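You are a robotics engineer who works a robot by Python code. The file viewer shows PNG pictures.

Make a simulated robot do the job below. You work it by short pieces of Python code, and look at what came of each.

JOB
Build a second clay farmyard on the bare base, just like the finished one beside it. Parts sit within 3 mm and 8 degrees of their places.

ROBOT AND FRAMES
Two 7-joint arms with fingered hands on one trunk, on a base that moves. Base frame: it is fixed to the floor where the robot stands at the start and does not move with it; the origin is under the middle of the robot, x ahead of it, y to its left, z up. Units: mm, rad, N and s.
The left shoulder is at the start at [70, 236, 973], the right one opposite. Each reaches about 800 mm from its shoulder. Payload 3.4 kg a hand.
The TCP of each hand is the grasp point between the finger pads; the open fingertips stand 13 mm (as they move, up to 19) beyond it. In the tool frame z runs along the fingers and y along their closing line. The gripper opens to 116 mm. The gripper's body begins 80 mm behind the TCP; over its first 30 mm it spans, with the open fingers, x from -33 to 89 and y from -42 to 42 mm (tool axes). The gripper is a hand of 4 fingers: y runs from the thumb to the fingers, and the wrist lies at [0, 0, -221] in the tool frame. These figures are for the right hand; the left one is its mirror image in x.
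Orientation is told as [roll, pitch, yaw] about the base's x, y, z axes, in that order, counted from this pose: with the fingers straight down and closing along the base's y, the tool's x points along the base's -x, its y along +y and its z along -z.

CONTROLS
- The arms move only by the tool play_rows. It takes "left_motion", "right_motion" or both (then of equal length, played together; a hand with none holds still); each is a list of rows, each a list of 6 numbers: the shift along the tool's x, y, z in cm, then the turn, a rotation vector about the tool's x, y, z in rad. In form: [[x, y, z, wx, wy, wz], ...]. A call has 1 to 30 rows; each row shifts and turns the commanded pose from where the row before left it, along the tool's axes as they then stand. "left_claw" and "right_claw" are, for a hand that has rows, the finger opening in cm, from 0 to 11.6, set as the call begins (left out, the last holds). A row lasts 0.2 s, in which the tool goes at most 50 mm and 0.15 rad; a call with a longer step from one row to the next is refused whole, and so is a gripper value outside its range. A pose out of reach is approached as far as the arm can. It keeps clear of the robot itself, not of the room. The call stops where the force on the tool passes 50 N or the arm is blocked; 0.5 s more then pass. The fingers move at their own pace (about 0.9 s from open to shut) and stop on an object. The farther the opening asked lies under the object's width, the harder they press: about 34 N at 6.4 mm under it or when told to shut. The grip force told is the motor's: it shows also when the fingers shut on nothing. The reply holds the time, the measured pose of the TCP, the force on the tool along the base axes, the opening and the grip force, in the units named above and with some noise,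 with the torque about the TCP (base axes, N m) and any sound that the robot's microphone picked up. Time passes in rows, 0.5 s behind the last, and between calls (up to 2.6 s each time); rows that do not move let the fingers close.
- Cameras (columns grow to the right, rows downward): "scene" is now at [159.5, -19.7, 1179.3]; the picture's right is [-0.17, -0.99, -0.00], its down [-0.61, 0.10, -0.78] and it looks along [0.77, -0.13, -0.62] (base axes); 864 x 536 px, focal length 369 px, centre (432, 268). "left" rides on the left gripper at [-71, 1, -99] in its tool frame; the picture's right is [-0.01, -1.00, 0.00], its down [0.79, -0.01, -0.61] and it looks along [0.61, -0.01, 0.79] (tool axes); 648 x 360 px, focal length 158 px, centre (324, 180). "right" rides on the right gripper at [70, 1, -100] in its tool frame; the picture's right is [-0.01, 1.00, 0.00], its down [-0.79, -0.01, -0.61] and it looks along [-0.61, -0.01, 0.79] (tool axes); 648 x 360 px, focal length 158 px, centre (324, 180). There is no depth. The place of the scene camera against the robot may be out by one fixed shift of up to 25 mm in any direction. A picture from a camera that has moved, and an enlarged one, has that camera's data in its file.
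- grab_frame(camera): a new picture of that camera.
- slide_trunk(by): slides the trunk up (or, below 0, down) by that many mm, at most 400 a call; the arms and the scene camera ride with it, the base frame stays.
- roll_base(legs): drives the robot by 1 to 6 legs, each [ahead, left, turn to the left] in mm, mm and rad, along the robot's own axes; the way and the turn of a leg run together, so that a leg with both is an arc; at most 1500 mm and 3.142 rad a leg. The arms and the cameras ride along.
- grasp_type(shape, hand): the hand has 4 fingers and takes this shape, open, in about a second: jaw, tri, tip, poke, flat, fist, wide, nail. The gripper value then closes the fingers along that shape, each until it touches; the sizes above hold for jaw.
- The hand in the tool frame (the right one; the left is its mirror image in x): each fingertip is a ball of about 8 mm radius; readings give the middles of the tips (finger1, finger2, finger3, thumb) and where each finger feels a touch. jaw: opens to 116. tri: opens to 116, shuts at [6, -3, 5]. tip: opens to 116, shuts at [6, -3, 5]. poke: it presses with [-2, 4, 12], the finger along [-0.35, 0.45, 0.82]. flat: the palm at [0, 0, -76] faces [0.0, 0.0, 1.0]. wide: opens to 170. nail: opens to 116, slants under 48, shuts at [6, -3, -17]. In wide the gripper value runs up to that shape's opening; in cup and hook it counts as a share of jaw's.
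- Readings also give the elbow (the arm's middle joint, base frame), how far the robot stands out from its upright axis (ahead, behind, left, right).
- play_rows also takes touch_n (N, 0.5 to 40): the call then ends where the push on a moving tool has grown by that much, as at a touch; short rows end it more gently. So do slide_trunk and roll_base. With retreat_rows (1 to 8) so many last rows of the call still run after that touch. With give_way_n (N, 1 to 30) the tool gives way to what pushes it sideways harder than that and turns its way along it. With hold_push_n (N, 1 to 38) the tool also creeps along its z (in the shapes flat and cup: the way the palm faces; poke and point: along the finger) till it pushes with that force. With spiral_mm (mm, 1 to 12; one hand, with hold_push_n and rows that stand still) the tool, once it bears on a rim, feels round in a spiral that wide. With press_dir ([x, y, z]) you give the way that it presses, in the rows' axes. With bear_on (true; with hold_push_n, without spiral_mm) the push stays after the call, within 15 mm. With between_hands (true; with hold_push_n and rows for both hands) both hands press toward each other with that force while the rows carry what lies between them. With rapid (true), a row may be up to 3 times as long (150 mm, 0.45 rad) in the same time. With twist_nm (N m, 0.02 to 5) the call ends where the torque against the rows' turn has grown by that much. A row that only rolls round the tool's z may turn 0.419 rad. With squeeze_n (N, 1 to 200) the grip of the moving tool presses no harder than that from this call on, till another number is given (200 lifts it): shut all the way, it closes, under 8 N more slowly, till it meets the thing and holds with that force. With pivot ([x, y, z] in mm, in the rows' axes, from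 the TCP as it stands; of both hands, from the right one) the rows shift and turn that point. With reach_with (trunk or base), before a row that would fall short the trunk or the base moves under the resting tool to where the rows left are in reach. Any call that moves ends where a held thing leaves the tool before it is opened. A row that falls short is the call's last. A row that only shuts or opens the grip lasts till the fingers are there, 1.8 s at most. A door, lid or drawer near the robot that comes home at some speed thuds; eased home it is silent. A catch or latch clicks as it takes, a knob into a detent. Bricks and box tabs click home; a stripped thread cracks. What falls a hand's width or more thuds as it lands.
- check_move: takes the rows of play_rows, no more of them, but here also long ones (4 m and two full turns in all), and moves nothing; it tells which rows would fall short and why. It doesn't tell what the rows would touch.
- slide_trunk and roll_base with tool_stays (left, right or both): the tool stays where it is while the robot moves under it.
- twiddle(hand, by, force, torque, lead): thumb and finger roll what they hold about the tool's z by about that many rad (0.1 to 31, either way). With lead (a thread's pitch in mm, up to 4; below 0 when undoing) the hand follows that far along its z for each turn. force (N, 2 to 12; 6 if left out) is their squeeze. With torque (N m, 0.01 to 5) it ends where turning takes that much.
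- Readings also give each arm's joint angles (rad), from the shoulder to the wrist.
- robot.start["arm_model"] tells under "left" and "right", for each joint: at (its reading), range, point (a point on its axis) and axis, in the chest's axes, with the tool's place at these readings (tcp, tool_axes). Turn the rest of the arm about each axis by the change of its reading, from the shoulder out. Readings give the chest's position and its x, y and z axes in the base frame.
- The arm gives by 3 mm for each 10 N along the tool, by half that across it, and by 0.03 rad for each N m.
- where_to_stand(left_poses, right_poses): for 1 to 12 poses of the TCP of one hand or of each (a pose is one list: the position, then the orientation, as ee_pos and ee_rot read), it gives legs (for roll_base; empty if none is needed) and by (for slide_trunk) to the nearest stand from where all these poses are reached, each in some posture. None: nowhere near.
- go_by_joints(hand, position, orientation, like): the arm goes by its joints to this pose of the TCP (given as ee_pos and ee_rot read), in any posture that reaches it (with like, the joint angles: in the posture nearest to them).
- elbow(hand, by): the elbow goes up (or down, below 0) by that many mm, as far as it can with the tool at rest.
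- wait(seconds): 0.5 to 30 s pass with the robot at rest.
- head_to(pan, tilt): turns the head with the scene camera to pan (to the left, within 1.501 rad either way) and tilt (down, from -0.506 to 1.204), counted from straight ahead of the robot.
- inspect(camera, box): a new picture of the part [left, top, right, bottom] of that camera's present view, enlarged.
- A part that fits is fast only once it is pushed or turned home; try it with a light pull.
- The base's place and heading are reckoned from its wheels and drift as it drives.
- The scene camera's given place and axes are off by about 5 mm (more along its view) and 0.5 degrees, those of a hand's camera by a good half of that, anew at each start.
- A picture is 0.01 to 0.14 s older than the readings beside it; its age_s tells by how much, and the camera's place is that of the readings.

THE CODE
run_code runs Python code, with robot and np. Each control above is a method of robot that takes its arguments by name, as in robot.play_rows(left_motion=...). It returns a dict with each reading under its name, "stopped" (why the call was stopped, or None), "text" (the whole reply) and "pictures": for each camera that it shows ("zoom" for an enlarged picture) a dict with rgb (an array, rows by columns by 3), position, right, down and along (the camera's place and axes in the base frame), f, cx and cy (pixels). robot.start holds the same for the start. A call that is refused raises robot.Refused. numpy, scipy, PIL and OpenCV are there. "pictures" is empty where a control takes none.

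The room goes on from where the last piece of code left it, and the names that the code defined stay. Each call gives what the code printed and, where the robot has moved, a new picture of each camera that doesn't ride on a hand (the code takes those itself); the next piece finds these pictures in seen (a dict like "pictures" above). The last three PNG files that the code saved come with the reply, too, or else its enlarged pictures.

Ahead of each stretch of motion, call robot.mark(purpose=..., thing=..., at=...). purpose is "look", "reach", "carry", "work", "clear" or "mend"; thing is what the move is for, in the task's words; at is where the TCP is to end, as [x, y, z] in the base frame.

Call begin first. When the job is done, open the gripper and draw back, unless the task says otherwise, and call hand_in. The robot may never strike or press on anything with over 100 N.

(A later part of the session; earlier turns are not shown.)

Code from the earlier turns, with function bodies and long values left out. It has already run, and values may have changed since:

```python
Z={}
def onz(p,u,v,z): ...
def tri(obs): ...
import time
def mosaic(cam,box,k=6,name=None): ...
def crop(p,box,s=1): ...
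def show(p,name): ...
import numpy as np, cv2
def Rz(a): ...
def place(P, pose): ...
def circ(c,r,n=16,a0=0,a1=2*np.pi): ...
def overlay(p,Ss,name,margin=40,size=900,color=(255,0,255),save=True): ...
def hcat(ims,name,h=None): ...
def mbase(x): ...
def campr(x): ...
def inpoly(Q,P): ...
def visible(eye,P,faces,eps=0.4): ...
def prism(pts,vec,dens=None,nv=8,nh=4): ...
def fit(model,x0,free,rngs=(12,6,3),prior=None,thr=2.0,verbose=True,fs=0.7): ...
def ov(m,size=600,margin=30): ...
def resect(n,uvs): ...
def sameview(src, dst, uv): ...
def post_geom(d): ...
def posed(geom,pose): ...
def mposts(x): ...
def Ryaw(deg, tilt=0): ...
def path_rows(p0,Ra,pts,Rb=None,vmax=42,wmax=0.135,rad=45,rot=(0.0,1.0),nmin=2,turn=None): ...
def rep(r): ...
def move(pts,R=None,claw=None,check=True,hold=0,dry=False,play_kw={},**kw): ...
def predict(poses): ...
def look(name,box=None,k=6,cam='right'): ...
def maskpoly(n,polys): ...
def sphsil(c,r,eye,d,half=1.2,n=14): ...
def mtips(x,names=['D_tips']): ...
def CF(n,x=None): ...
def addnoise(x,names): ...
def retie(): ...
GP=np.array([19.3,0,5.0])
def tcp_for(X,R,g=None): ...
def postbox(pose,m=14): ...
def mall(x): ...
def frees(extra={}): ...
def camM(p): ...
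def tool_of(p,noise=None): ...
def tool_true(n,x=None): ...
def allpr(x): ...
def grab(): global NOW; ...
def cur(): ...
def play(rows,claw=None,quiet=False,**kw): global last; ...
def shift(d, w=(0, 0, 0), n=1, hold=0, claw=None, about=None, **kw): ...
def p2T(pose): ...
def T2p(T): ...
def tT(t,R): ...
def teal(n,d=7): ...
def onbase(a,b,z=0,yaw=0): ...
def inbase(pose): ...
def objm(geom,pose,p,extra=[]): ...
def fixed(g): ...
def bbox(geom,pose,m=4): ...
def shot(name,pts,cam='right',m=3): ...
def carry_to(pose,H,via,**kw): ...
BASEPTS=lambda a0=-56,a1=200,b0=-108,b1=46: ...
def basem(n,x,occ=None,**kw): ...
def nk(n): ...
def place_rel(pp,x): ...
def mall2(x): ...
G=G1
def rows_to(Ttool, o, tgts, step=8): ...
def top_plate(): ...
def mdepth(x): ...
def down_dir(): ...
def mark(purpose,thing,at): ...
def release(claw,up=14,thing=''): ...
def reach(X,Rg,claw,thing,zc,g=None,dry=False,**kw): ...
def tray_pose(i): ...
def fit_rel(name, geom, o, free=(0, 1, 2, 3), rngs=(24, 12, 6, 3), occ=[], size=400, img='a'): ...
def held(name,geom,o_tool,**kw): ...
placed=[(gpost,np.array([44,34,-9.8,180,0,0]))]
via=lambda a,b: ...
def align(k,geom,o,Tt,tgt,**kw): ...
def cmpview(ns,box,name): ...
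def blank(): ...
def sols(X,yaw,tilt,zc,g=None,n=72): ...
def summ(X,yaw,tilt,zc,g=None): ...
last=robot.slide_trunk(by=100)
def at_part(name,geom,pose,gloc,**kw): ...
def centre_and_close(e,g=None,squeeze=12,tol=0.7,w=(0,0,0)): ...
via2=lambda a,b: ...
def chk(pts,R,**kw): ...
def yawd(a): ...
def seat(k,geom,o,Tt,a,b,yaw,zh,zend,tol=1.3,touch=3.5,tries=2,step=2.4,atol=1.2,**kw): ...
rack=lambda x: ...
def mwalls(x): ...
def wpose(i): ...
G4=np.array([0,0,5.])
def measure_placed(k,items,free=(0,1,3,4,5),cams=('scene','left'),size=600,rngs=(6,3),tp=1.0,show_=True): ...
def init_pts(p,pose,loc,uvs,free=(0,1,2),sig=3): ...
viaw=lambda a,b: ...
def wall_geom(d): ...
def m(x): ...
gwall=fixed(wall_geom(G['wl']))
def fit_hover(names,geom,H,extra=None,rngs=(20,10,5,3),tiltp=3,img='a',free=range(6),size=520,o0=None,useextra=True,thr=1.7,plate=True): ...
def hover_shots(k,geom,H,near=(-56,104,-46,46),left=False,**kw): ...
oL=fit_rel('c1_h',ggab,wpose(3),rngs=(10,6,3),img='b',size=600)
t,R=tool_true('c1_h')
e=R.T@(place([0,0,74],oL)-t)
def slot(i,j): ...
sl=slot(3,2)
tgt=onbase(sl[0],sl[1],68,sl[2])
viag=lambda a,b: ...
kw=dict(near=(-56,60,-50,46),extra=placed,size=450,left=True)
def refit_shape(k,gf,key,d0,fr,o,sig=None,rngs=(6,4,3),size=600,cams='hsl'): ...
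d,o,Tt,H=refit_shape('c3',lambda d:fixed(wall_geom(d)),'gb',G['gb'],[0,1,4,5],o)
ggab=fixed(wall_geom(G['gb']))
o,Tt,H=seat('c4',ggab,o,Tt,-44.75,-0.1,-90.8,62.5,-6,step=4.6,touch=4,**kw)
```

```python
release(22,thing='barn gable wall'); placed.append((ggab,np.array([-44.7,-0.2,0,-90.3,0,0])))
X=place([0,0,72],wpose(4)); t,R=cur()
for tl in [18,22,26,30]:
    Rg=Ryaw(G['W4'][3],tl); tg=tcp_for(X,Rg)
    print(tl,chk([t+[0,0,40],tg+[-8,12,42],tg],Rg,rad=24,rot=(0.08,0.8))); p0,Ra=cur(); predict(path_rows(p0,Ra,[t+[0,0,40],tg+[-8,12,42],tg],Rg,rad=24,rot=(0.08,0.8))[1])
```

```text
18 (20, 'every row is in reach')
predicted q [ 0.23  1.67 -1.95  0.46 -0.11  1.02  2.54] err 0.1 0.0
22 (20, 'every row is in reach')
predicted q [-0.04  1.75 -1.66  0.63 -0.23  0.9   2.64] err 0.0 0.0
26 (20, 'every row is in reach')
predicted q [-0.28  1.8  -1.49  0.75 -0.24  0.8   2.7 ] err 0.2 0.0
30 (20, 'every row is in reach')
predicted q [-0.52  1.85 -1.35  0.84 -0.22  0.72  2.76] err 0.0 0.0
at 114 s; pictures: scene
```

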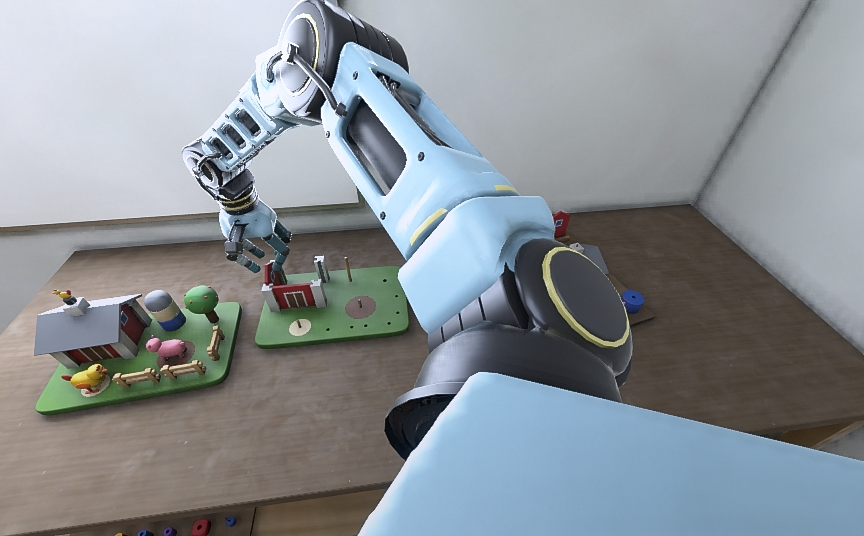

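```python
Rg=Ryaw(G['W4'][3],22); tg=tcp_for(X,Rg); mark('reach','barn gable wall',tg)
r=move([t+[0,0,46],tg+[-8,12,44],tg],Rg,claw=24,rad=24,rot=(0.08,0.8),hold=2)
shot('d1_h',bbox(ggab,wpose(4),10)); p=CF('d1_h'); im=overlay(p,objm(ggab,wpose(4),p)[1],'a',margin=100,size=800)
mosaic('right',[330,0,648,230],name='d1_tray'); show(crop(NOW,[0,0,648,360],1.5),'b')
```

```text
t 118.5 stop: None | pos [1073.0, -581.3, 852.7] rpy [  0.29 -21.77 -58.16] F [-0.3, 0.3, -0.9] T [-0.01, 0.0, -0.01] gap 23.6 grip 0.0
   q [-0.307, 1.758, -1.567, 0.654, -0.009, 0.88, 2.56] elbow [741.9, -464.3, 1166.0] chest z 1143.9
    right_mean force: [0.31, -0.2, -0.08]
    right_fingertips: [[18.8, 20.3, 4.6], [-18.7, 19.5, 3.7], [-18.7, -20.3, 4.8], [18.0, -20.2, 4.9]]
    right joints allow a turn about the tool's z of: [0.524, -5.76]
   cam-tcp [1073.19 -580.06  850.77] [  0.35 -21.65 -58.2 ]
at 119 s; pictures: scene, a.png, b.png
```

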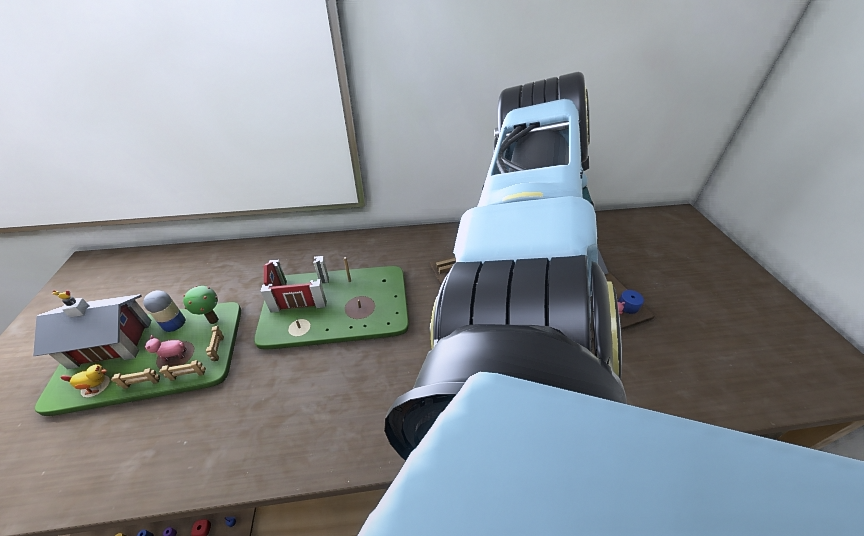

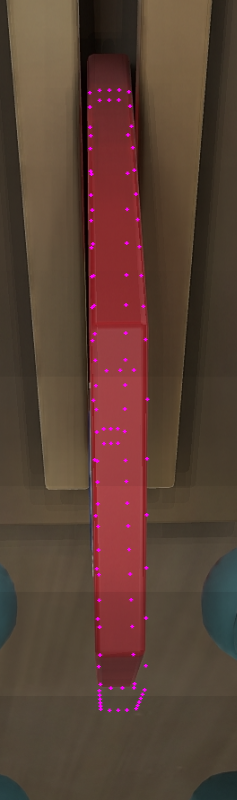

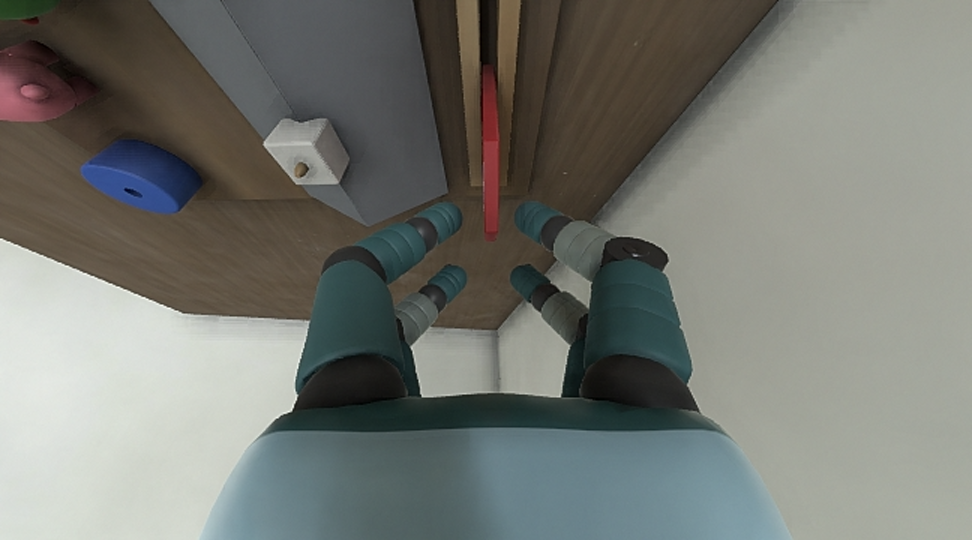

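```python
show(Z['d1_h'],'b'); print(Z['d1_h']['rgb'].shape)
for dx in [-5.5]:
    o0=wpose(4).copy(); o0[:3]=place([dx,0,0],o0); oL=fit_rel('d1_h',ggab,o0,rngs=(14,8,3),img='a',size=700)
t,R=tool_true('d1_h'); e=R.T@(place([0,0,72],oL)-t); print(e,oL); H=np.linalg.inv(tT(t,R))@p2T(oL)
def refit_base(k):
    ns=[k+'_scene',k+'_left']
    for n in ns: shot(n,np.r_[BASEPTS(),place([[-56,46,100],[200,46,80],[-56,-46,100]],G['bp'])],n.split('_')[1])
    def mm(x):
        out=[]
        for n in ns:
            p=CF(n,x); oms=[objm(g,place_rel(pp,x),p) for g,pp in placed]; out.append(basem(n,x,lambda oms=oms:sum([o_[2]() for o_ in oms],[])))
        return out
    ks=[nk(n) for n in ns]; x=fit(mm,G,dict({k:None for k in ks},bp=[0,1,3]),rngs=(12,4),prior=lambda x:np.r_[x[ks[0]]/.3,x[ks[1]]]); print('base moved by',x['bp']-G['bp'],[x[k] for k in ks]); return x
x=refit_base('d2'); ims=measure_placed('d2',[0,1,2,3,4,5]); hcat(ims,'c')
```

```text
(1074, 414, 3)
fit: ['32/56 0.33']
moved by [ 0.79 -1.91 -2.05 -0.09  0.    0.  ] sd [0.05 0.07 0.12 0.07]
[25.71  0.78  1.53] [1061.57 -559.81  767.87  -57.82    0.      0.  ]
fit: ['148/152 0.08', '141/151 0.26']
base moved by [ 0.21  0.05  0.   -0.03] [array([-0.08, -0.03,  0.  ,  0.03, -0.06,  0.09]), array([ 0.01,  0.57,  0.73, -0.14, -0.32, -0.38])]
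fit: ['148/152 0.08', '141/151 0.26']
fit: ['288/323 0.13', '291/328 0.19']
0 [ 43.79  33.78  -9.8  179.94   0.19   0.09]
1 [ 43.64 -33.77  -9.8   89.98  -0.09   0.11]
2 [-44.49 -34.27  -9.8    0.05  -0.03  -0.13]
3 [-44.23  33.53  -9.8  -90.2    0.14  -0.34]
4 [ -0.95 -34.33   0.1    0.24  -0.04  -0.39]
5 [-44.86  -0.74   0.   -90.26   0.13   0.44]
noise [array([ 0.12,  0.1 , -0.04,  0.08, -0.33, -0.06]), array([-0.13,  0.63,  0.8 , -0.31, -0.22, -0.62])]
at 119 s; pictures: b.png, a.png, c.png
```

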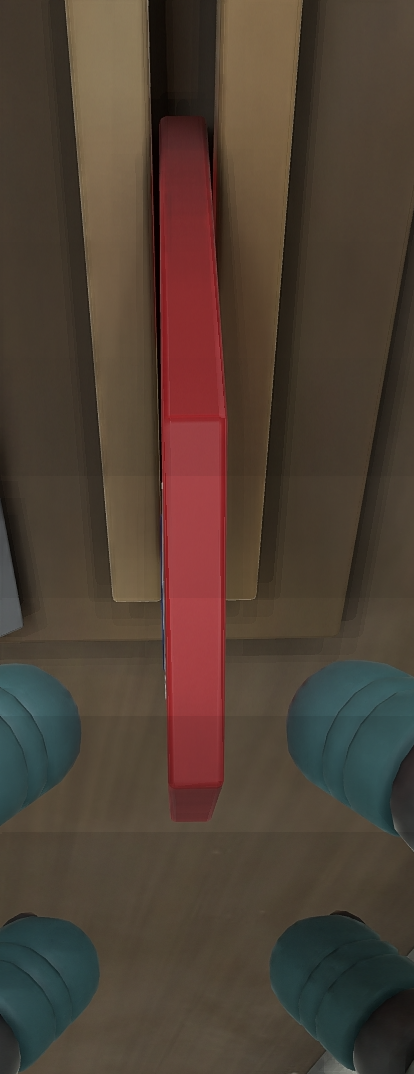

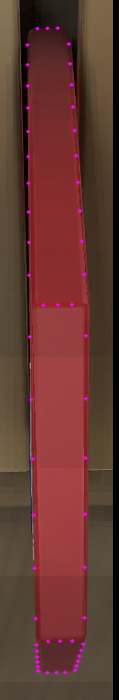

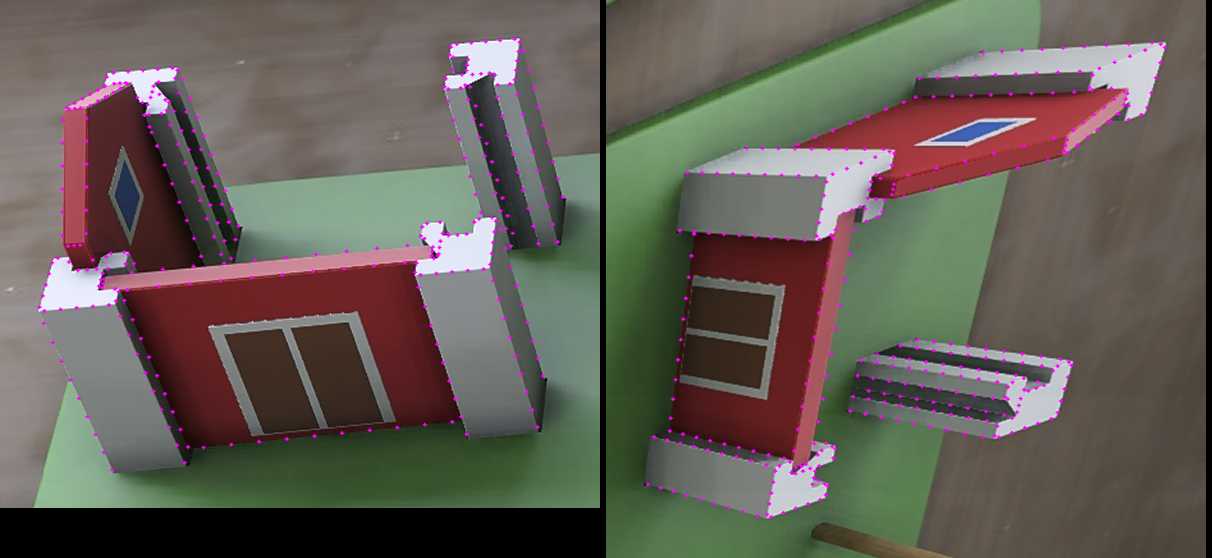

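```python
e=R.T@(place([0,0,69],oL)-t); H[:3,3]-=e-GP; centre_and_close(e,squeeze=14)
sl=slot(1,0); print(sl)
tgt=onbase(sl[0],sl[1],70,sl[2]); mark('carry','barn gable wall',(p2T(onbase(sl[0],sl[1],0,sl[2]))@np.linalg.inv(H))[:3,3])
viag=lambda a,b:[[a[0],a[1],b[2]+16],[b[0],b[1],b[2]+16]]
r=carry_to(tgt,H,viag,rad=[25,16],rot=(0.2,0.9),vmax=38,hold=1)
kw=dict(near=(-56,104,-50,46),extra=placed,size=450,left=True)
o,Tt,H=hover_shots('d3',ggab,H,rngs=(24,12,6,3),**kw); print('peak in tool',H@[0,0,86.7,1])
```

```text
t 121.1 stop: None | pos [1068.6, -575.1, 850.5] rpy [  0.29 -21.83 -58.16] F [0.0, 0.4, 0.6] T [-0.01, 0.02, -0.03] gap 0.2 grip 13.3
   q [-0.318, 1.792, -1.531, 0.719, -0.044, 0.848, 2.587] elbow [741.2, -455.8, 1173.9] chest z 1143.9
    right_mean force: [-0.2, -0.03, -0.06]
    right_fingertips: [[19.0, 11.1, 5.0], [-18.8, 5.1, 4.2], [-19.8, -4.6, 4.1], [17.3, -4.4, 5.4]]
    right_touch: [[19.3, 6.1, 5.2], -, -, [18.0, -0.1, 5.3]]
    right joints allow a turn about the tool's z of: [0.524, -5.76]
   cam-tcp [1069.   -573.27  849.72] [  0.27 -21.73 -58.15]
(np.float64(43.610614523060185), np.float64(0.17207553810100507), np.float64(89.87978392364774))
t 125.6 stop: None | pos [801.2, -89.2, 925.7] rpy [  0.4  -21.94  18.33] F [-0.5, -0.3, -0.2] T [-0.02, -0.01, 0.01] gap 0.2 grip 14.0
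   q [-0.424, 2.41, -0.251, 1.738, -1.215, 0.731, 3.025] elbow [664.6, -353.7, 1313.6] chest z 1145.7
    right_fingertips: [[19.0, 11.1, 5.0], [-18.8, 5.1, 4.2], [-19.8, -4.6, 4.1], [17.3, -4.4, 5.4]]
    right_touch: [[19.2, 6.6, 5.2], -, -, [18.0, -0.2, 5.0]]
    right joints allow a turn about the tool's z of: [0.0, -5.934]
   cam-tcp [803.26 -87.03 925.34] [  0.4  -21.74  18.37]
fit: ['31/38 0.24', '190/253 0.47', '148/152 0.07', '273/306 0.13', '146/155 0.28', '275/315 0.20']
fit: ['45/73 0.81', '39/74 0.94', '57/61 0.22']
noise [-0.9   0.63  1.37 -1.82  0.57 -0.4 ] [ 0.02  0.13 -0.09  0.22 -0.14 -0.03] [-0.87 -0.64  0.78  1.51 -2.47 -0.22] sd [0.09 0.05 0.09 0.06 0.04 0.09]
expected [41.18  0.88 69.97 89.57  0.04 -0.2 ]
part on base [40.59  1.07 69.26 89.11 -1.84  0.58]
peak in tool [ 11.78   3.52 -10.21   1.  ]
at 126 s; pictures: scene, a.png
```

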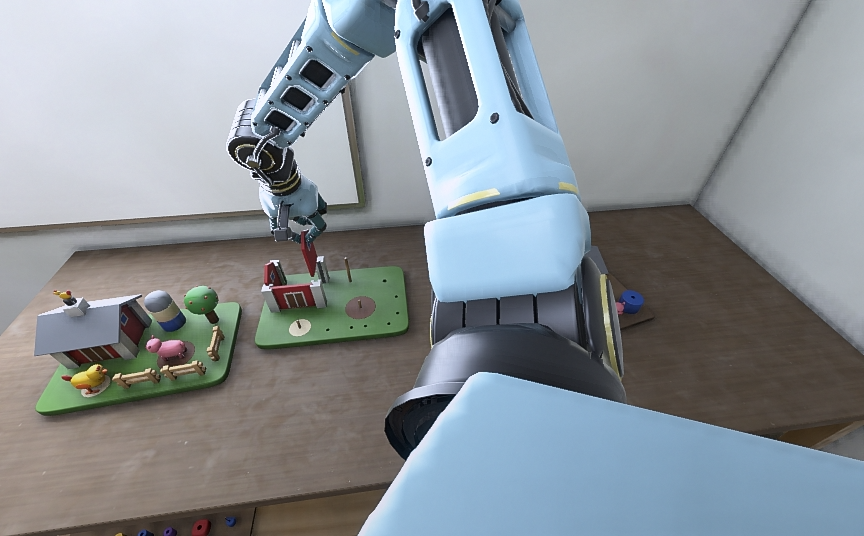

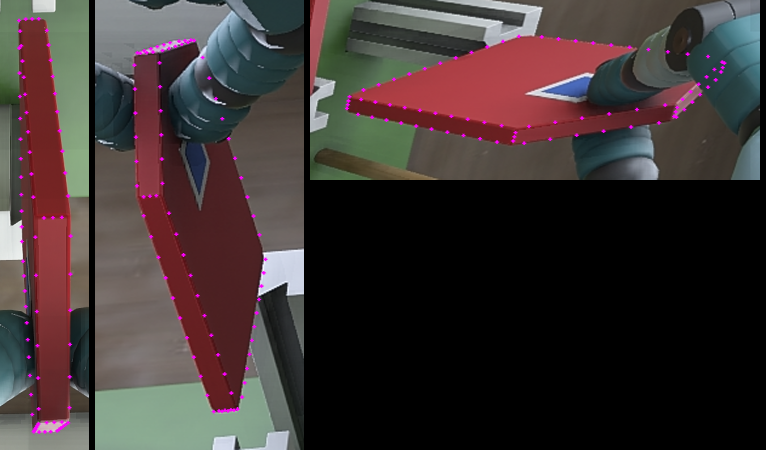

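```python
d,o,Tt,H=refit_shape('d3',lambda d:fixed(wall_geom(d)),'gb',G['gb'],[0,1,4,5],o,size=450)
ggab2=fixed(wall_geom(d))
rows=rows_to(Tt,o,[onbase(sl[0],sl[1],63,sl[2]),onbase(sl[0],sl[1],-3,sl[2])],step=4.6); print(robot.check_move(right_motion=rows)['text'][:200])
```

```text
fit: ['56/72 0.26', '28/37 0.28', '50/74 0.54', '148/152 0.07', '58/61 0.29', '148/155 0.25']
[58.08  5.78  1.9   2.   68.2  86.13] [40.32  0.36 69.85 89.18 -1.75  0.68] [0.14 0.07 0.2  0.07 0.05 0.12 0.24 0.04 0.23 0.24]
every row is in reach
right fingertips at the last pose, as now bent (base frame): [[784.0, -89.0, 840.0], [819.0, -84.0, 855.0], [822.0, -93.0, 855.0], [790.0, -104.0, 840.0]]
at 126 s; pictures: scene, a.png
```

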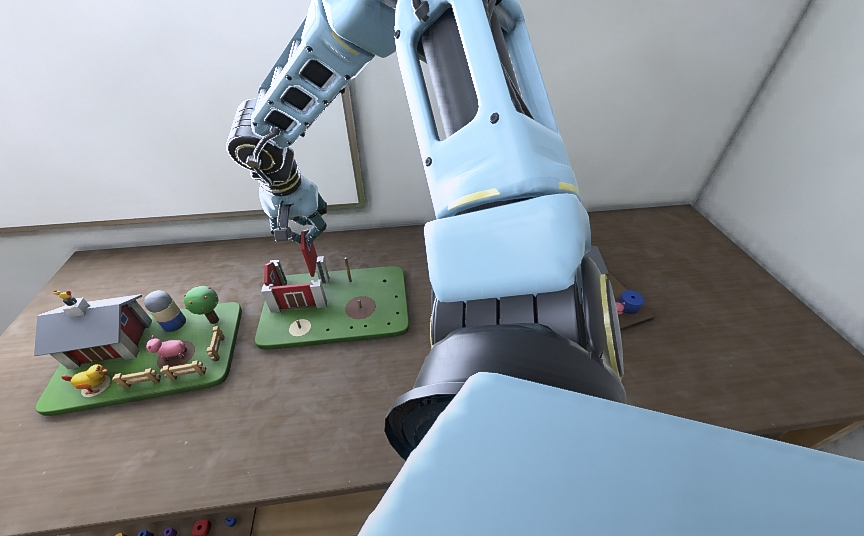

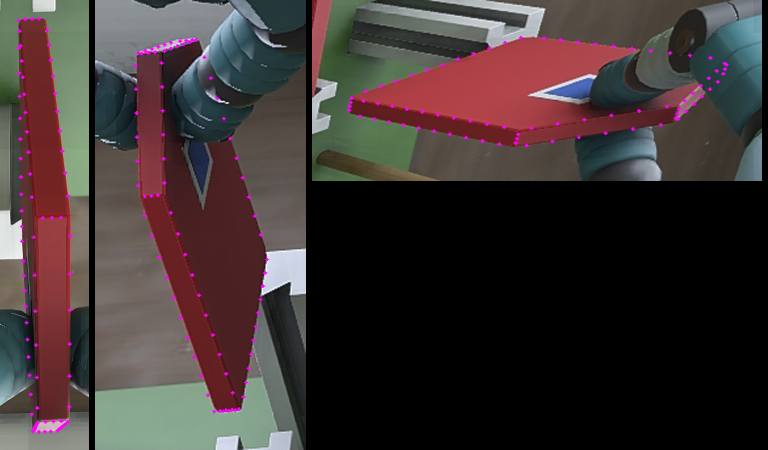

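```python
o,Tt,H=seat('d4',ggab2,o,Tt,sl[0],sl[1],sl[2],63,-6,step=4.6,touch=4,**kw)
```

```text
fit: ['38/52 0.30', '188/245 0.54', '148/152 0.08', '259/292 0.13', '147/153 0.26', '272/312 0.21']
fit: ['49/71 0.38', '49/74 0.50', '55/59 0.23']
noise [ 0.37  0.54  1.87 -0.42 -0.4   0.38] [-0.03  0.09 -0.16  0.14 -0.08 -0.06] [-1.03 -0.84  0.88  1.39 -2.39 -0.19] sd [0.07 0.04 0.09 0.06 0.04 0.07]
expected [44.01  0.65 62.44 90.2   0.01 -0.05]
part on base [43.94  0.66 62.19 90.3   0.01  0.06]
grip 14.0
t 130.1 stop: None | pos [804.8, -93.6, 856.4] rpy [  2.18 -21.66  18.68] F [-0.6, 0.0, 2.0] T [-0.04, 0.02, -0.01] gap 0.2 grip 13.5
   q [-0.686, 2.559, -0.353, 1.726, -1.052, 0.377, 3.023] elbow [638.3, -300.9, 1302.3] chest z 1145.9
    right_fingertips: [[19.6, 10.3, 4.5], [-18.8, 5.1, 4.2], [-19.8, -4.6, 4.1], [17.9, -5.2, 4.1]]
    right_touch: [[18.8, 5.5, 5.3], -, -, [18.0, -0.6, 5.6]]
    right hand out of reach, approached as far as the arm can: row 16 (row 16: joint 2, 7 at its end (1 is at the shoulder); short by 5.0 mm and 0.017 rad)
    right joints allow a turn about the tool's z of: [0.0, -6.109]
   cam-tcp [805.47 -92.33 855.13] [  2.17 -21.71  18.65]
fit: ['33/49 0.58', '119/206 0.79', '145/148 0.10', '225/268 0.29', '131/138 0.26', '190/257 0.36']
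fit: ['26/39 0.50', '34/39 0.44', '13/21 0.39']
noise [-0.55  1.41  1.22 -1.01 -1.55 -0.64] [-0.42  0.26 -0.2   0.31  0.32 -0.21] [-0.93 -1.26  0.81  1.14 -2.51  0.32] sd [0.36 0.16 0.14 0.1  0.07 0.23]
expected [44.12  1.23  0.23 90.18 -0.15  0.76]
part on base [43.15  1.27  0.6  90.2   1.16  0.58]
at 130 s; pictures: scene, a.png
```

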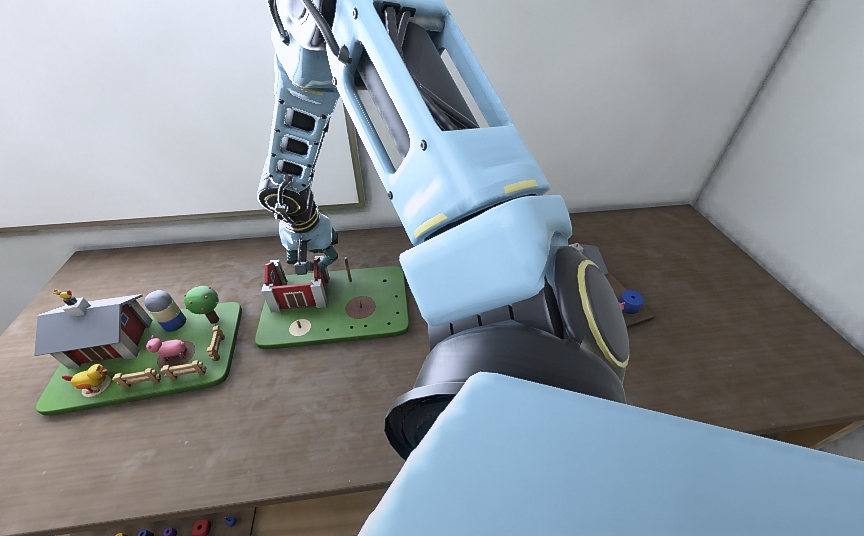

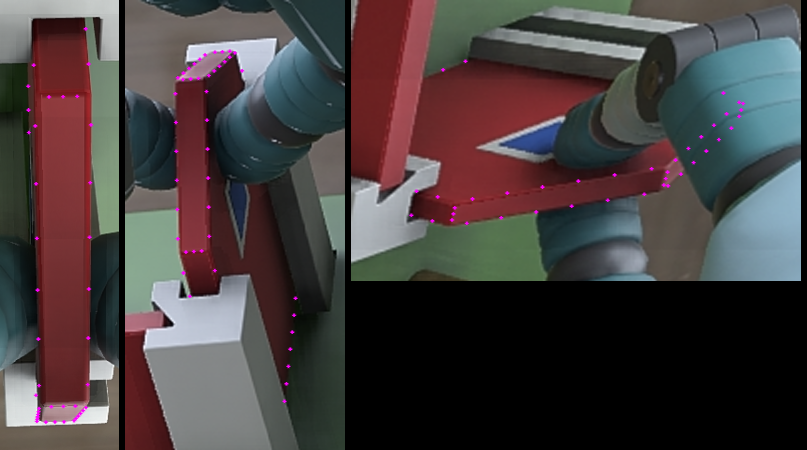

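```python
release(24,thing='barn gable wall'); rep(last); placed.append((ggab2,np.array([43.6,0.8,0,90.1,0,0])))
X=place([0,0,G['wl'][4]-12],wpose(2)); Rg=Ryaw(G['W2'][3]+180,0); tg=tcp_for(X,Rg,G4); t,R=cur()
mark('reach','barn back wall with two windows',tg)
r=move([t+[0,0,58],tg+[0,0,66],tg],Rg,rad=26,rot=(0.12,0.82),hold=2)
shot('e1_h',bbox(gwall,wpose(2),10)); p=CF('e1_h'); im=overlay(p,objm(gwall,wpose(2),p)[1],'a',margin=100,size=800)
mosaic('right',[330,0,648,200],name='e1_tray')
```

```text
t 131.3 stop: None | pos [803.8, -94.1, 854.7] rpy [  2.01 -21.77  18.79] F [0.4, -0.3, -1.1] T [-0.01, -0.02, -0.02] gap 24.5 grip 0.1
   q [-0.688, 2.56, -0.353, 1.726, -1.054, 0.375, 3.023] elbow [638.3, -300.9, 1302.3] chest z 1145.8
    right_mean force: [-0.1, -0.1, 1.14]
    right_fingertips: [[19.0, 19.4, 5.1], [-18.6, 18.5, 4.0], [-19.4, -20.0, 3.4], [18.3, -19.7, 4.9]]
    right joints allow a turn about the tool's z of: [0.0, -6.109]
t 135.8 stop: None | pos [975.5, -427.6, 821.9] rpy [  0.29  -0.06 121.81] F [-0.2, 0.8, -0.5] T [-0.01, 0.02, 0.0] gap 24.1 grip 0.0
   q [0.737, 1.963, -1.665, 1.161, -0.824, 0.965, -0.113] elbow [729.9, -522.2, 1202.2] chest z 1144.9
    right_mean force: [0.06, -0.27, 0.04]
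    right_fingertips: [[19.0, 19.4, 5.1], [-18.6, 18.5, 4.0], [-19.4, -20.0, 3.4], [18.3, -19.7, 4.9]]
    right joints allow a turn about the tool's z of: [3.84, -2.967]
   cam-tcp [ 976.78 -427.17  820.9 ] [  0.31  -0.01 121.82]
at 136 s; pictures: scene, a.png
```

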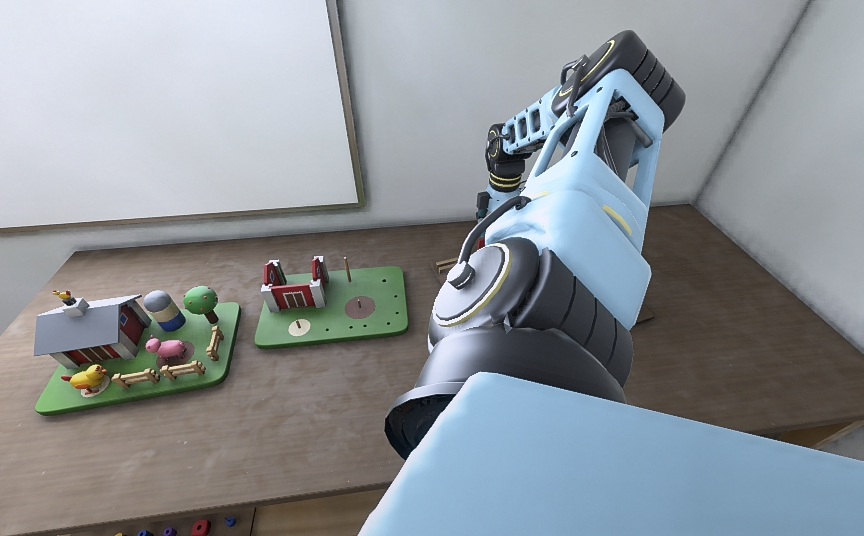

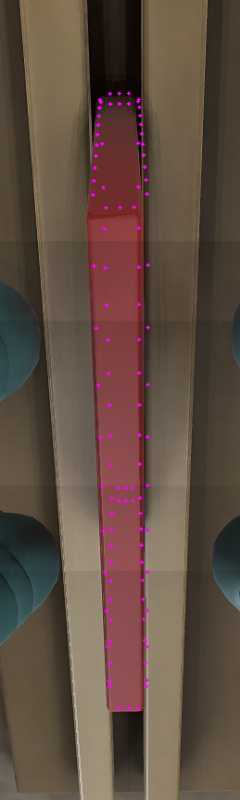

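```python
oL=fit_rel('e1_h',gwall,wpose(2),rngs=(10,6,3),img='b',size=500); t,R=tool_true('e1_h'); e=R.T@(place([0,0,G['wl'][4]-13],oL)-t); print(e); H=np.linalg.inv(tT(t,R))@p2T(oL)
x=refit_base('e2'); G['bp']=x['bp']; ims=measure_placed('e2',range(7))
assert np.linalg.norm(e-G4)<6
H[:3,3]-=e-G4; centre_and_close(e,g=G4,squeeze=14)
sl=slot(3,0); print(sl)
tgt=onbase(sl[0],sl[1],75,sl[2]); mark('carry','barn back wall with two windows',(p2T(onbase(sl[0],sl[1],0,sl[2]))@np.linalg.inv(H))[:3,3])
viaw=lambda a,b:[[a[0],a[1],b[2]+20],[b[0],b[1],b[2]+20]]
r=carry_to(tgt,H,viaw,rad=[35,18],rot=(0.25,0.8),vmax=38,hold=1)
kw=dict(near=(-56,104,-50,46),extra=placed,size=450,left=True)
o,Tt,H=hover_shots('e3',gwall,H,rngs=(16,8,3),**kw); show(crop(Z['e3_h'],[0,0,3000,3000],0.8),'c')
```

```text
fit: ['33/49 0.33']
moved by [0.3  0.52 0.55 0.04 0.   0.  ] sd [0.05 0.08 0.15 0.07]
[ 0.23 -2.25  4.68]
fit: ['144/149 0.08', '142/152 0.28']
base moved by [ 0.2  -0.07  0.    0.  ] [array([ 0.01, -0.11,  0.01,  0.09, -0.04, -0.01]), array([-0.92, -0.79,  1.2 ,  1.14, -1.94, -0.42])]
fit: ['144/149 0.08', '142/152 0.27']
fit: ['309/341 0.22', '292/335 0.23']
0 [ 43.68  34.18  -9.8  179.97   0.37   0.09]
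1 [ 43.74 -33.86  -9.8   89.79  -0.13   0.15]
2 [-44.39 -34.44  -9.8    0.13  -0.06  -0.2 ]
3 [-44.2   33.5   -9.8  -90.18   0.16  -0.29]
4 [ -1.06 -34.37   0.1    0.31   0.11  -0.3 ]
5 [-44.75  -0.77   0.   -90.02   0.19   0.49]
6 [43.1   1.78  0.   90.22 -0.12 -0.24]
noise [array([ 0.15, -0.06,  0.07,  0.16, -0.24, -0.03]), array([-0.93, -0.79,  1.19,  1.14, -1.94, -0.43])]
t 138.0 stop: None | pos [977.5, -427.9, 822.1] rpy [  0.29  -0.06 121.81] F [0.5, -0.2, 0.0] T [0.0, 0.01, 0.03] gap 2.6 grip 13.9
   q [0.737, 1.962, -1.662, 1.154, -0.824, 0.97, -0.113] elbow [728.7, -521.3, 1201.9] chest z 1144.9
    right_mean force: [0.08, -0.23, 0.07]
    right_fingertips: [[19.3, 8.1, 4.1], [-19.1, 7.8, 5.6], [-18.6, -8.3, 4.8], [18.2, -8.3, 4.4]]
    right_touch: [[19.0, 2.6, 4.0], [-19.1, 3.5, 4.3], [-19.0, -2.6, 4.6], [17.5, -2.6, 4.5]]
    right joints allow a turn about the tool's z of: [3.84, -2.967]
   cam-tcp [ 978.01 -426.23  820.53] [  0.24  -0.03 121.77]
(np.float64(-0.3965087812930044), np.float64(34.21900588908503), np.float64(0.4982800934331832))
t 142.0 stop: None | pos [807.0, -43.0, 901.0] rpy [  0.17   0.   109.66] F [0.1, -0.7, -0.8] T [0.01, 0.01, 0.01] gap 2.2 grip 13.7
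   q [0.901, 1.005, -0.466, 1.065, -2.133, 1.819, 0.958] elbow [700.9, -323.3, 1066.8] chest z 1144.6
    right_fingertips: [[19.3, 8.1, 4.1], [-19.1, 7.8, 5.6], [-18.8, -8.7, 4.1], [18.2, -8.3, 4.4]]
    right_touch: [[18.2, 3.3, 3.1], [-19.2, 3.7, 4.1], [-19.4, -3.0, 3.6], [18.7, -3.3, 4.3]]
    right joints allow a turn about the tool's z of: [2.269, -4.014]
   cam-tcp [809.25 -41.49 900.76] [  0.24   0.2  109.62]
fit: ['20/30 0.45', '160/243 0.67', '144/149 0.09', '299/335 0.18', '145/151 0.25', '288/331 0.22']
fit: ['52/64 0.37', '51/61 0.46', '43/50 0.38']
noise [ 0.45 -0.62  0.29 -0.58 -0.71  0.91] [ 0.23  0.06  0.13  0.3  -0.23 -0.2 ] [-0.65 -0.62  1.31  1.54 -2.21 -0.17] sd [0.05 0.06 0.07 0.04 0.06 0.08]
expected [-0.12 35.23 74.89  0.52  0.06 -0.17]
part on base [ 0.37 35.99 75.4   0.04  0.74 -0.67]
at 142 s; pictures: scene, b.png, a.png, c.png
```

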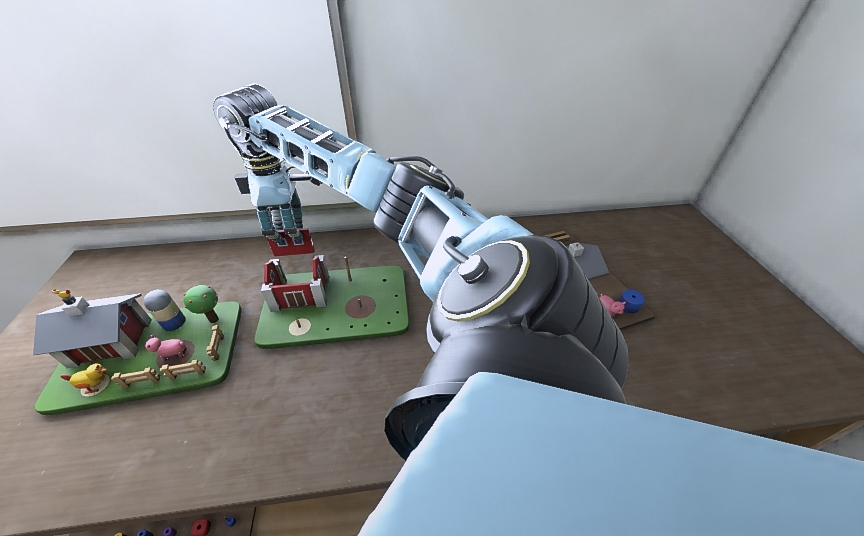

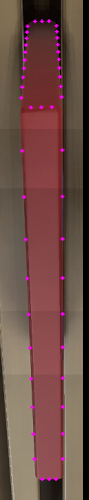

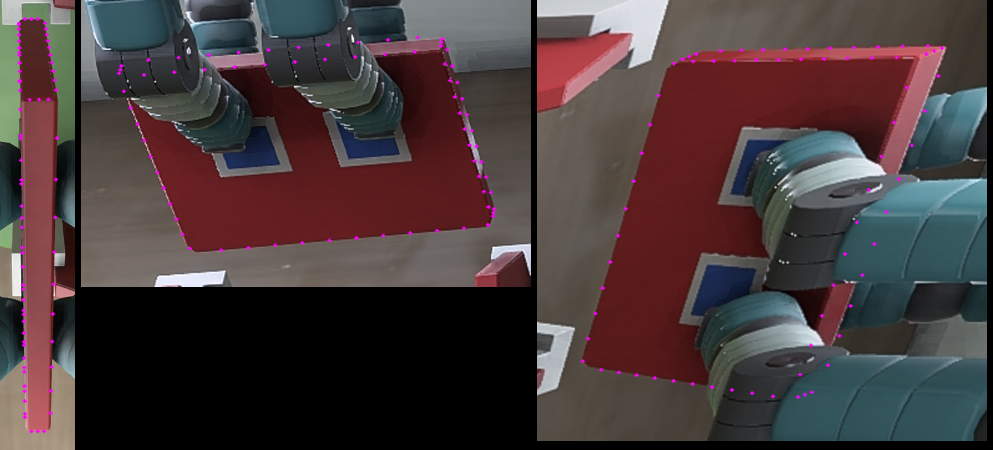

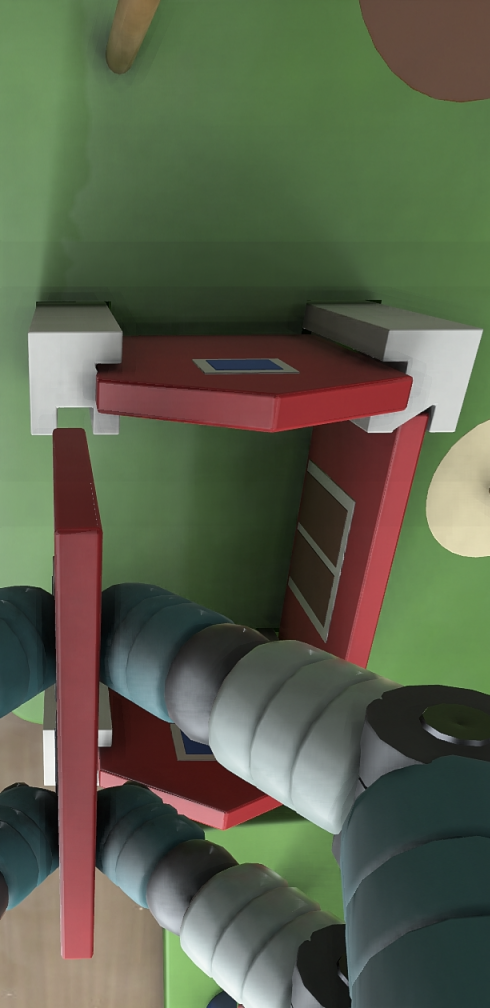

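```python
o,Tt,H=seat('e4',gwall,o,Tt,sl[0],sl[1],sl[2],63,-6,step=4.6,touch=4,**kw)
```

```text
fit: ['17/32 0.69', '143/230 0.64', '144/149 0.09', '298/328 0.18', '144/151 0.23', '281/319 0.23']
fit: ['51/64 0.39', '42/57 0.40', '44/50 0.36']
noise [ 0.49  0.49 -0.85  0.65 -0.87  2.98] [ 0.11  0.19  0.17  0.38 -0.22 -0.23] [-0.74 -0.88  1.22  1.3  -2.09 -0.25] sd [0.05 0.07 0.07 0.04 0.06 0.09]
expected [-0.12 33.27 63.68  0.45  0.21 -0.01]
part on base [-0.11 33.28 63.57  0.45  0.22 -0.03]
grip 14.1
t 147.0 stop: stopped in row 16 (right hand): the force on the tool changed by as much as was asked; the commanded pose now lies on the row's line, as far along as the tool got | pos [806.6, -43.6, 825.6] rpy [  1.32  -0.57 110.01] F [-0.7, -0.8, 1.3] T [-0.05, 0.01, 0.01] gap 2.4 grip 13.9
   q [0.796, 0.958, -0.489, 0.97, -2.117, 1.646, 0.915] elbow [694.2, -328.4, 1046.4] chest z 1144.5
    right_fingertips: [[19.3, 8.1, 4.1], [-19.1, 7.8, 5.6], [-18.8, -8.7, 4.1], [18.2, -8.3, 4.4]]
    right_touch: [[19.5, 2.4, 4.0], [-18.9, 3.4, 3.7], [-18.8, -3.0, 4.4], [18.1, -2.6, 4.0]]
    right joints allow a turn about the tool's z of: [2.269, -3.84]
    stopped in row 16 (right hand): the force on the tool changed by as much as was asked; the commanded pose now lies on the row's line, as far along as the tool got
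   cam-tcp [808.37 -41.82 825.06] [  1.27  -0.46 110.06]
fit: ['8/26 1.08', '126/192 0.65', '138/145 0.09', '260/306 0.31', '140/147 0.19', '237/273 0.29']
fit: ['17/22 0.26', '3/12 2.77', '11/12 0.35']
noise [0.   0.46 0.94 0.31 0.77 1.24] [-0.26  0.07  0.21  0.23  0.31 -0.08] [-0.25 -1.73  1.77  0.97 -2.36  0.35] sd [0.21 0.34 0.17 0.07 0.25 0.23]
expected [-1.29 34.34 -0.33  0.53 -0.36 -0.09]
part on base [-0.76 33.73  0.33  0.69 -1.07 -0.55]
at 147 s; pictures: scene, a.png
```

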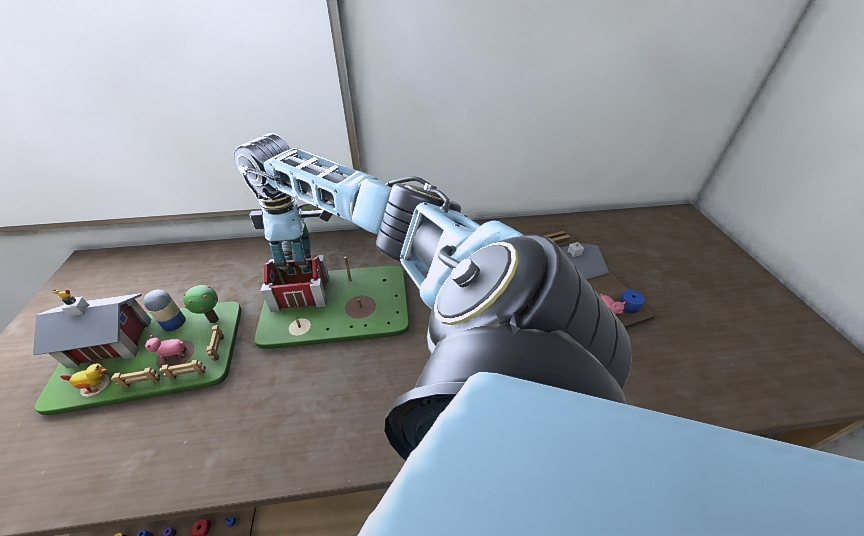

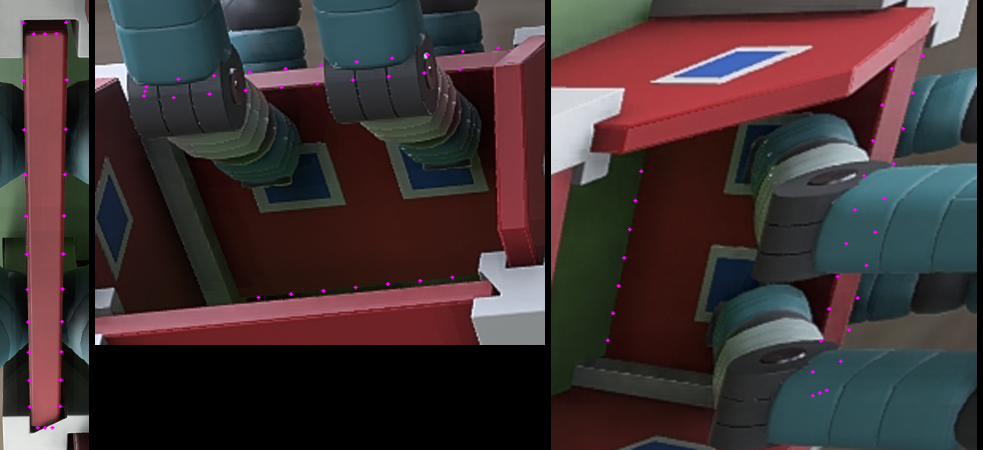

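```python
placed.append((gwall,np.array([-0.8,33.9,0.1,0.6,0,0])))
AMd,BMd,CMd,BRm=CF('A_model'),CF('B_model'),CF('C_model'),CF('B_rmodel')
p1=tri([(AMd,750,636),(BMd,718,632)])[0]; p2=onz(AMd,277,814,G['bp'][2]); p1=onz(AMd,750,636,G['bp'][2]); print(p1,p2,np.linalg.norm(p1-p2))
yw=np.degrees(np.arctan2(*(p1-p2)[[1,0]])); c=(p1+p2)/2+Rz(np.radians(yw))@[0,43.4,0]; G['mp']=np.r_[c[:2],G['bp'][2],yw]; print(G['mp'])
def box(c,s,nv=4,nh=4): 
    x,y,z=c; a,b,h=s; return prism([(x-a/2,y-b/2,z),(x+a/2,y-b/2,z),(x+a/2,y+b/2,z),(x-a/2,y+b/2,z)],(0,0,h),nv=nv,nh=nh)
def cat(gs): return np.concatenate([g[0] for g in gs]),sum([list(g[1]) for g in gs],[])
def tg_(g,pose): return place(g[0],pose),[place(f,pose) for f in g[1]]
def fence_geom(d,pegs=False):
    w,t,h,L,rt,rh,z1,z2=d[:8]
    gs=[box((s*22,0,0),(w,t,h),nv=6,nh=2) for s in(-1,1)]+[box((0,0,z-rh/2),(L,rt,rh),nv=1,nh=[12,1,12,1]) for z in(z1,z2)]
    return cat(gs)
def roof_geom(d):
    L,W,ze,zr,th,cw,cz=d[:7]  # length, half width, eave top z, ridge top z, thickness, cupola width, cupola top z
    s=np.array([W,ze-zr]); s/=np.linalg.norm(s); n=np.array([s[1],-s[0]])*th; 
    P=[(0,zr),(W,ze),(W+n[0],ze+n[1]),(0,zr-th/s[0]),(-W-n[0],ze+n[1]),(-W,ze)]
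    return cat([prism([(-L/2,y,z) for y,z in P],(L,0,0),nv=12,nh=[7,1,7,7,1,7]),box((0,0,zr-8),(cw,cw,cz-zr+8),nv=5,nh=5)])
for nm,a,b in [('eaveFR',(726,474),(622,477)),('eaveFL',(138,673),(64,540)),('ridgeL',(52,409),(79,293)),('ridgeR',(629,241),(623,239)),('cup',(271,256),(251,233)),('cup2',(386,266),(351,229)),('fpost',(810,670),(625,681))]:
    X,e=tri([(AMd,*a),(BMd,*b)]); print(nm,(X-G['mp'][:3])@Rz(np.radians(yw)),e)
```

```text
[575.01 159.81 774.56] [531.84 256.84 774.56] 106.2043828505548
[593.08 225.97 774.56 -66.02]
eaveFR [ 59.98 -54.36  58.19] [0.12, 0.12]
eaveFL [-59.3  -54.14  58.75] [0.0, 0.0]
ridgeL [-58.85  -1.08  93.05] [0.2, 0.2]
ridgeR [59.76  0.71 91.59] [0.0, 0.0]
cup [ -8.81  -8.91 113.21] [4.87, 4.87]
cup2 [ 11.01 -10.17 108.16] [1.11, 1.11]
fpost [ 60.59 -98.17  30.8 ] [0.15, 0.15]
at 147 s; pictures: none, as the robot has not moved
```

```python
G['roof']=np.array([119.5,54.3,58.5,92.5,3.5,20,108.]); G['fen']=np.array([9,9,31,62,6,6,11,24.]); G['mr']=np.array([0,0,0,0,0,0.]); G['patch']=np.array([30,20.])
FP=[(82,-100,0,0),(152,-100,0,0),(192,-54,0,90)]
def model_geoms(x):
    gp=post_geom(G['post']); gs=[tg_(gp,p) for p in[(44,34,-9.8,180),(44,-34,-9.8,90),(-44,-34,-9.8,0),(-44,34,-9.8,-90)]]
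    gs+=[tg_(wall_geom(G['wl']),p) for p in[(0,-34,0,0),(0,34,0,0)]]+[tg_(wall_geom(G['gb']),p) for p in[(44,0,0,90),(-44,0,0,90)]]
    gs.append(tg_(roof_geom(x['roof']),x['mr'])); gs+=[tg_(fence_geom(x['fen']),p) for p in FP]
    gs.append((np.r_[circ((120,-52,0.1),x['patch'][0],40),circ((8,-88,0.1),x['patch'][1],30)],[]))
    S,F=cat(gs); return tg_((S,F+[np.array([[-60,-115,-.05],[210,-115,-.05],[210,50,-.05],[-60,50,-.05]])]),x['mp'])
MV=['A_model','B_model','C_model','B_rmodel']
def mmodel(x):
    S,F=model_geoms(x); return [(CF(n,x),S,F) for n in MV]
c0={k:G[k].copy() for k in ['As','Bs','Br']}
t0=time.time(); x=fit(mmodel,G,dict(mp=[0,1,3],patch=None,fen=[2,6,7]),rngs=(8,5))
x=fit(mmodel,x,dict(mp=[0,1,3],patch=None,fen=None,roof=None,As=None,Bs=None,Br=None,n_scene_C=None),rngs=(5,3),prior=lambda x:np.concatenate([(x[k]-c0[k])/0.5 for k in c0]+[x['n_scene_C']/.3])); print(time.time()-t0)
for k in ['mp','patch','fen','roof','As','Bs','Br']: print(k,x[k])
M=mmodel(x); hcat([ov(M[0],1200)],'a'); hcat([ov(M[1],1200)],'b'); xm=x
```

```text
fit: ['222/478 1.16', '269/572 1.13', '244/559 1.34', '336/557 0.72']
fit: ['315/479 0.49', '442/571 0.44', '407/553 0.47', '456/548 0.31']
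4.935129404067993
mp [593.04 225.87 774.56 -65.97]
patch [30.02 19.93]
fen [ 8.19  8.11 31.42 61.55  4.69  7.02 11.32 24.31]
roof [119.46  54.52  58.66  92.72   4.74  21.2  107.95]
As [ -3.82  16.66  -0.6    1.13 -13.04  -9.1 ]
Bs [-10.87  15.3    2.95   1.44  -1.03   0.74]
Br [-3.96  2.17 -0.02  2.37  3.39  1.26]
at 147 s; pictures: a.png, b.png
```

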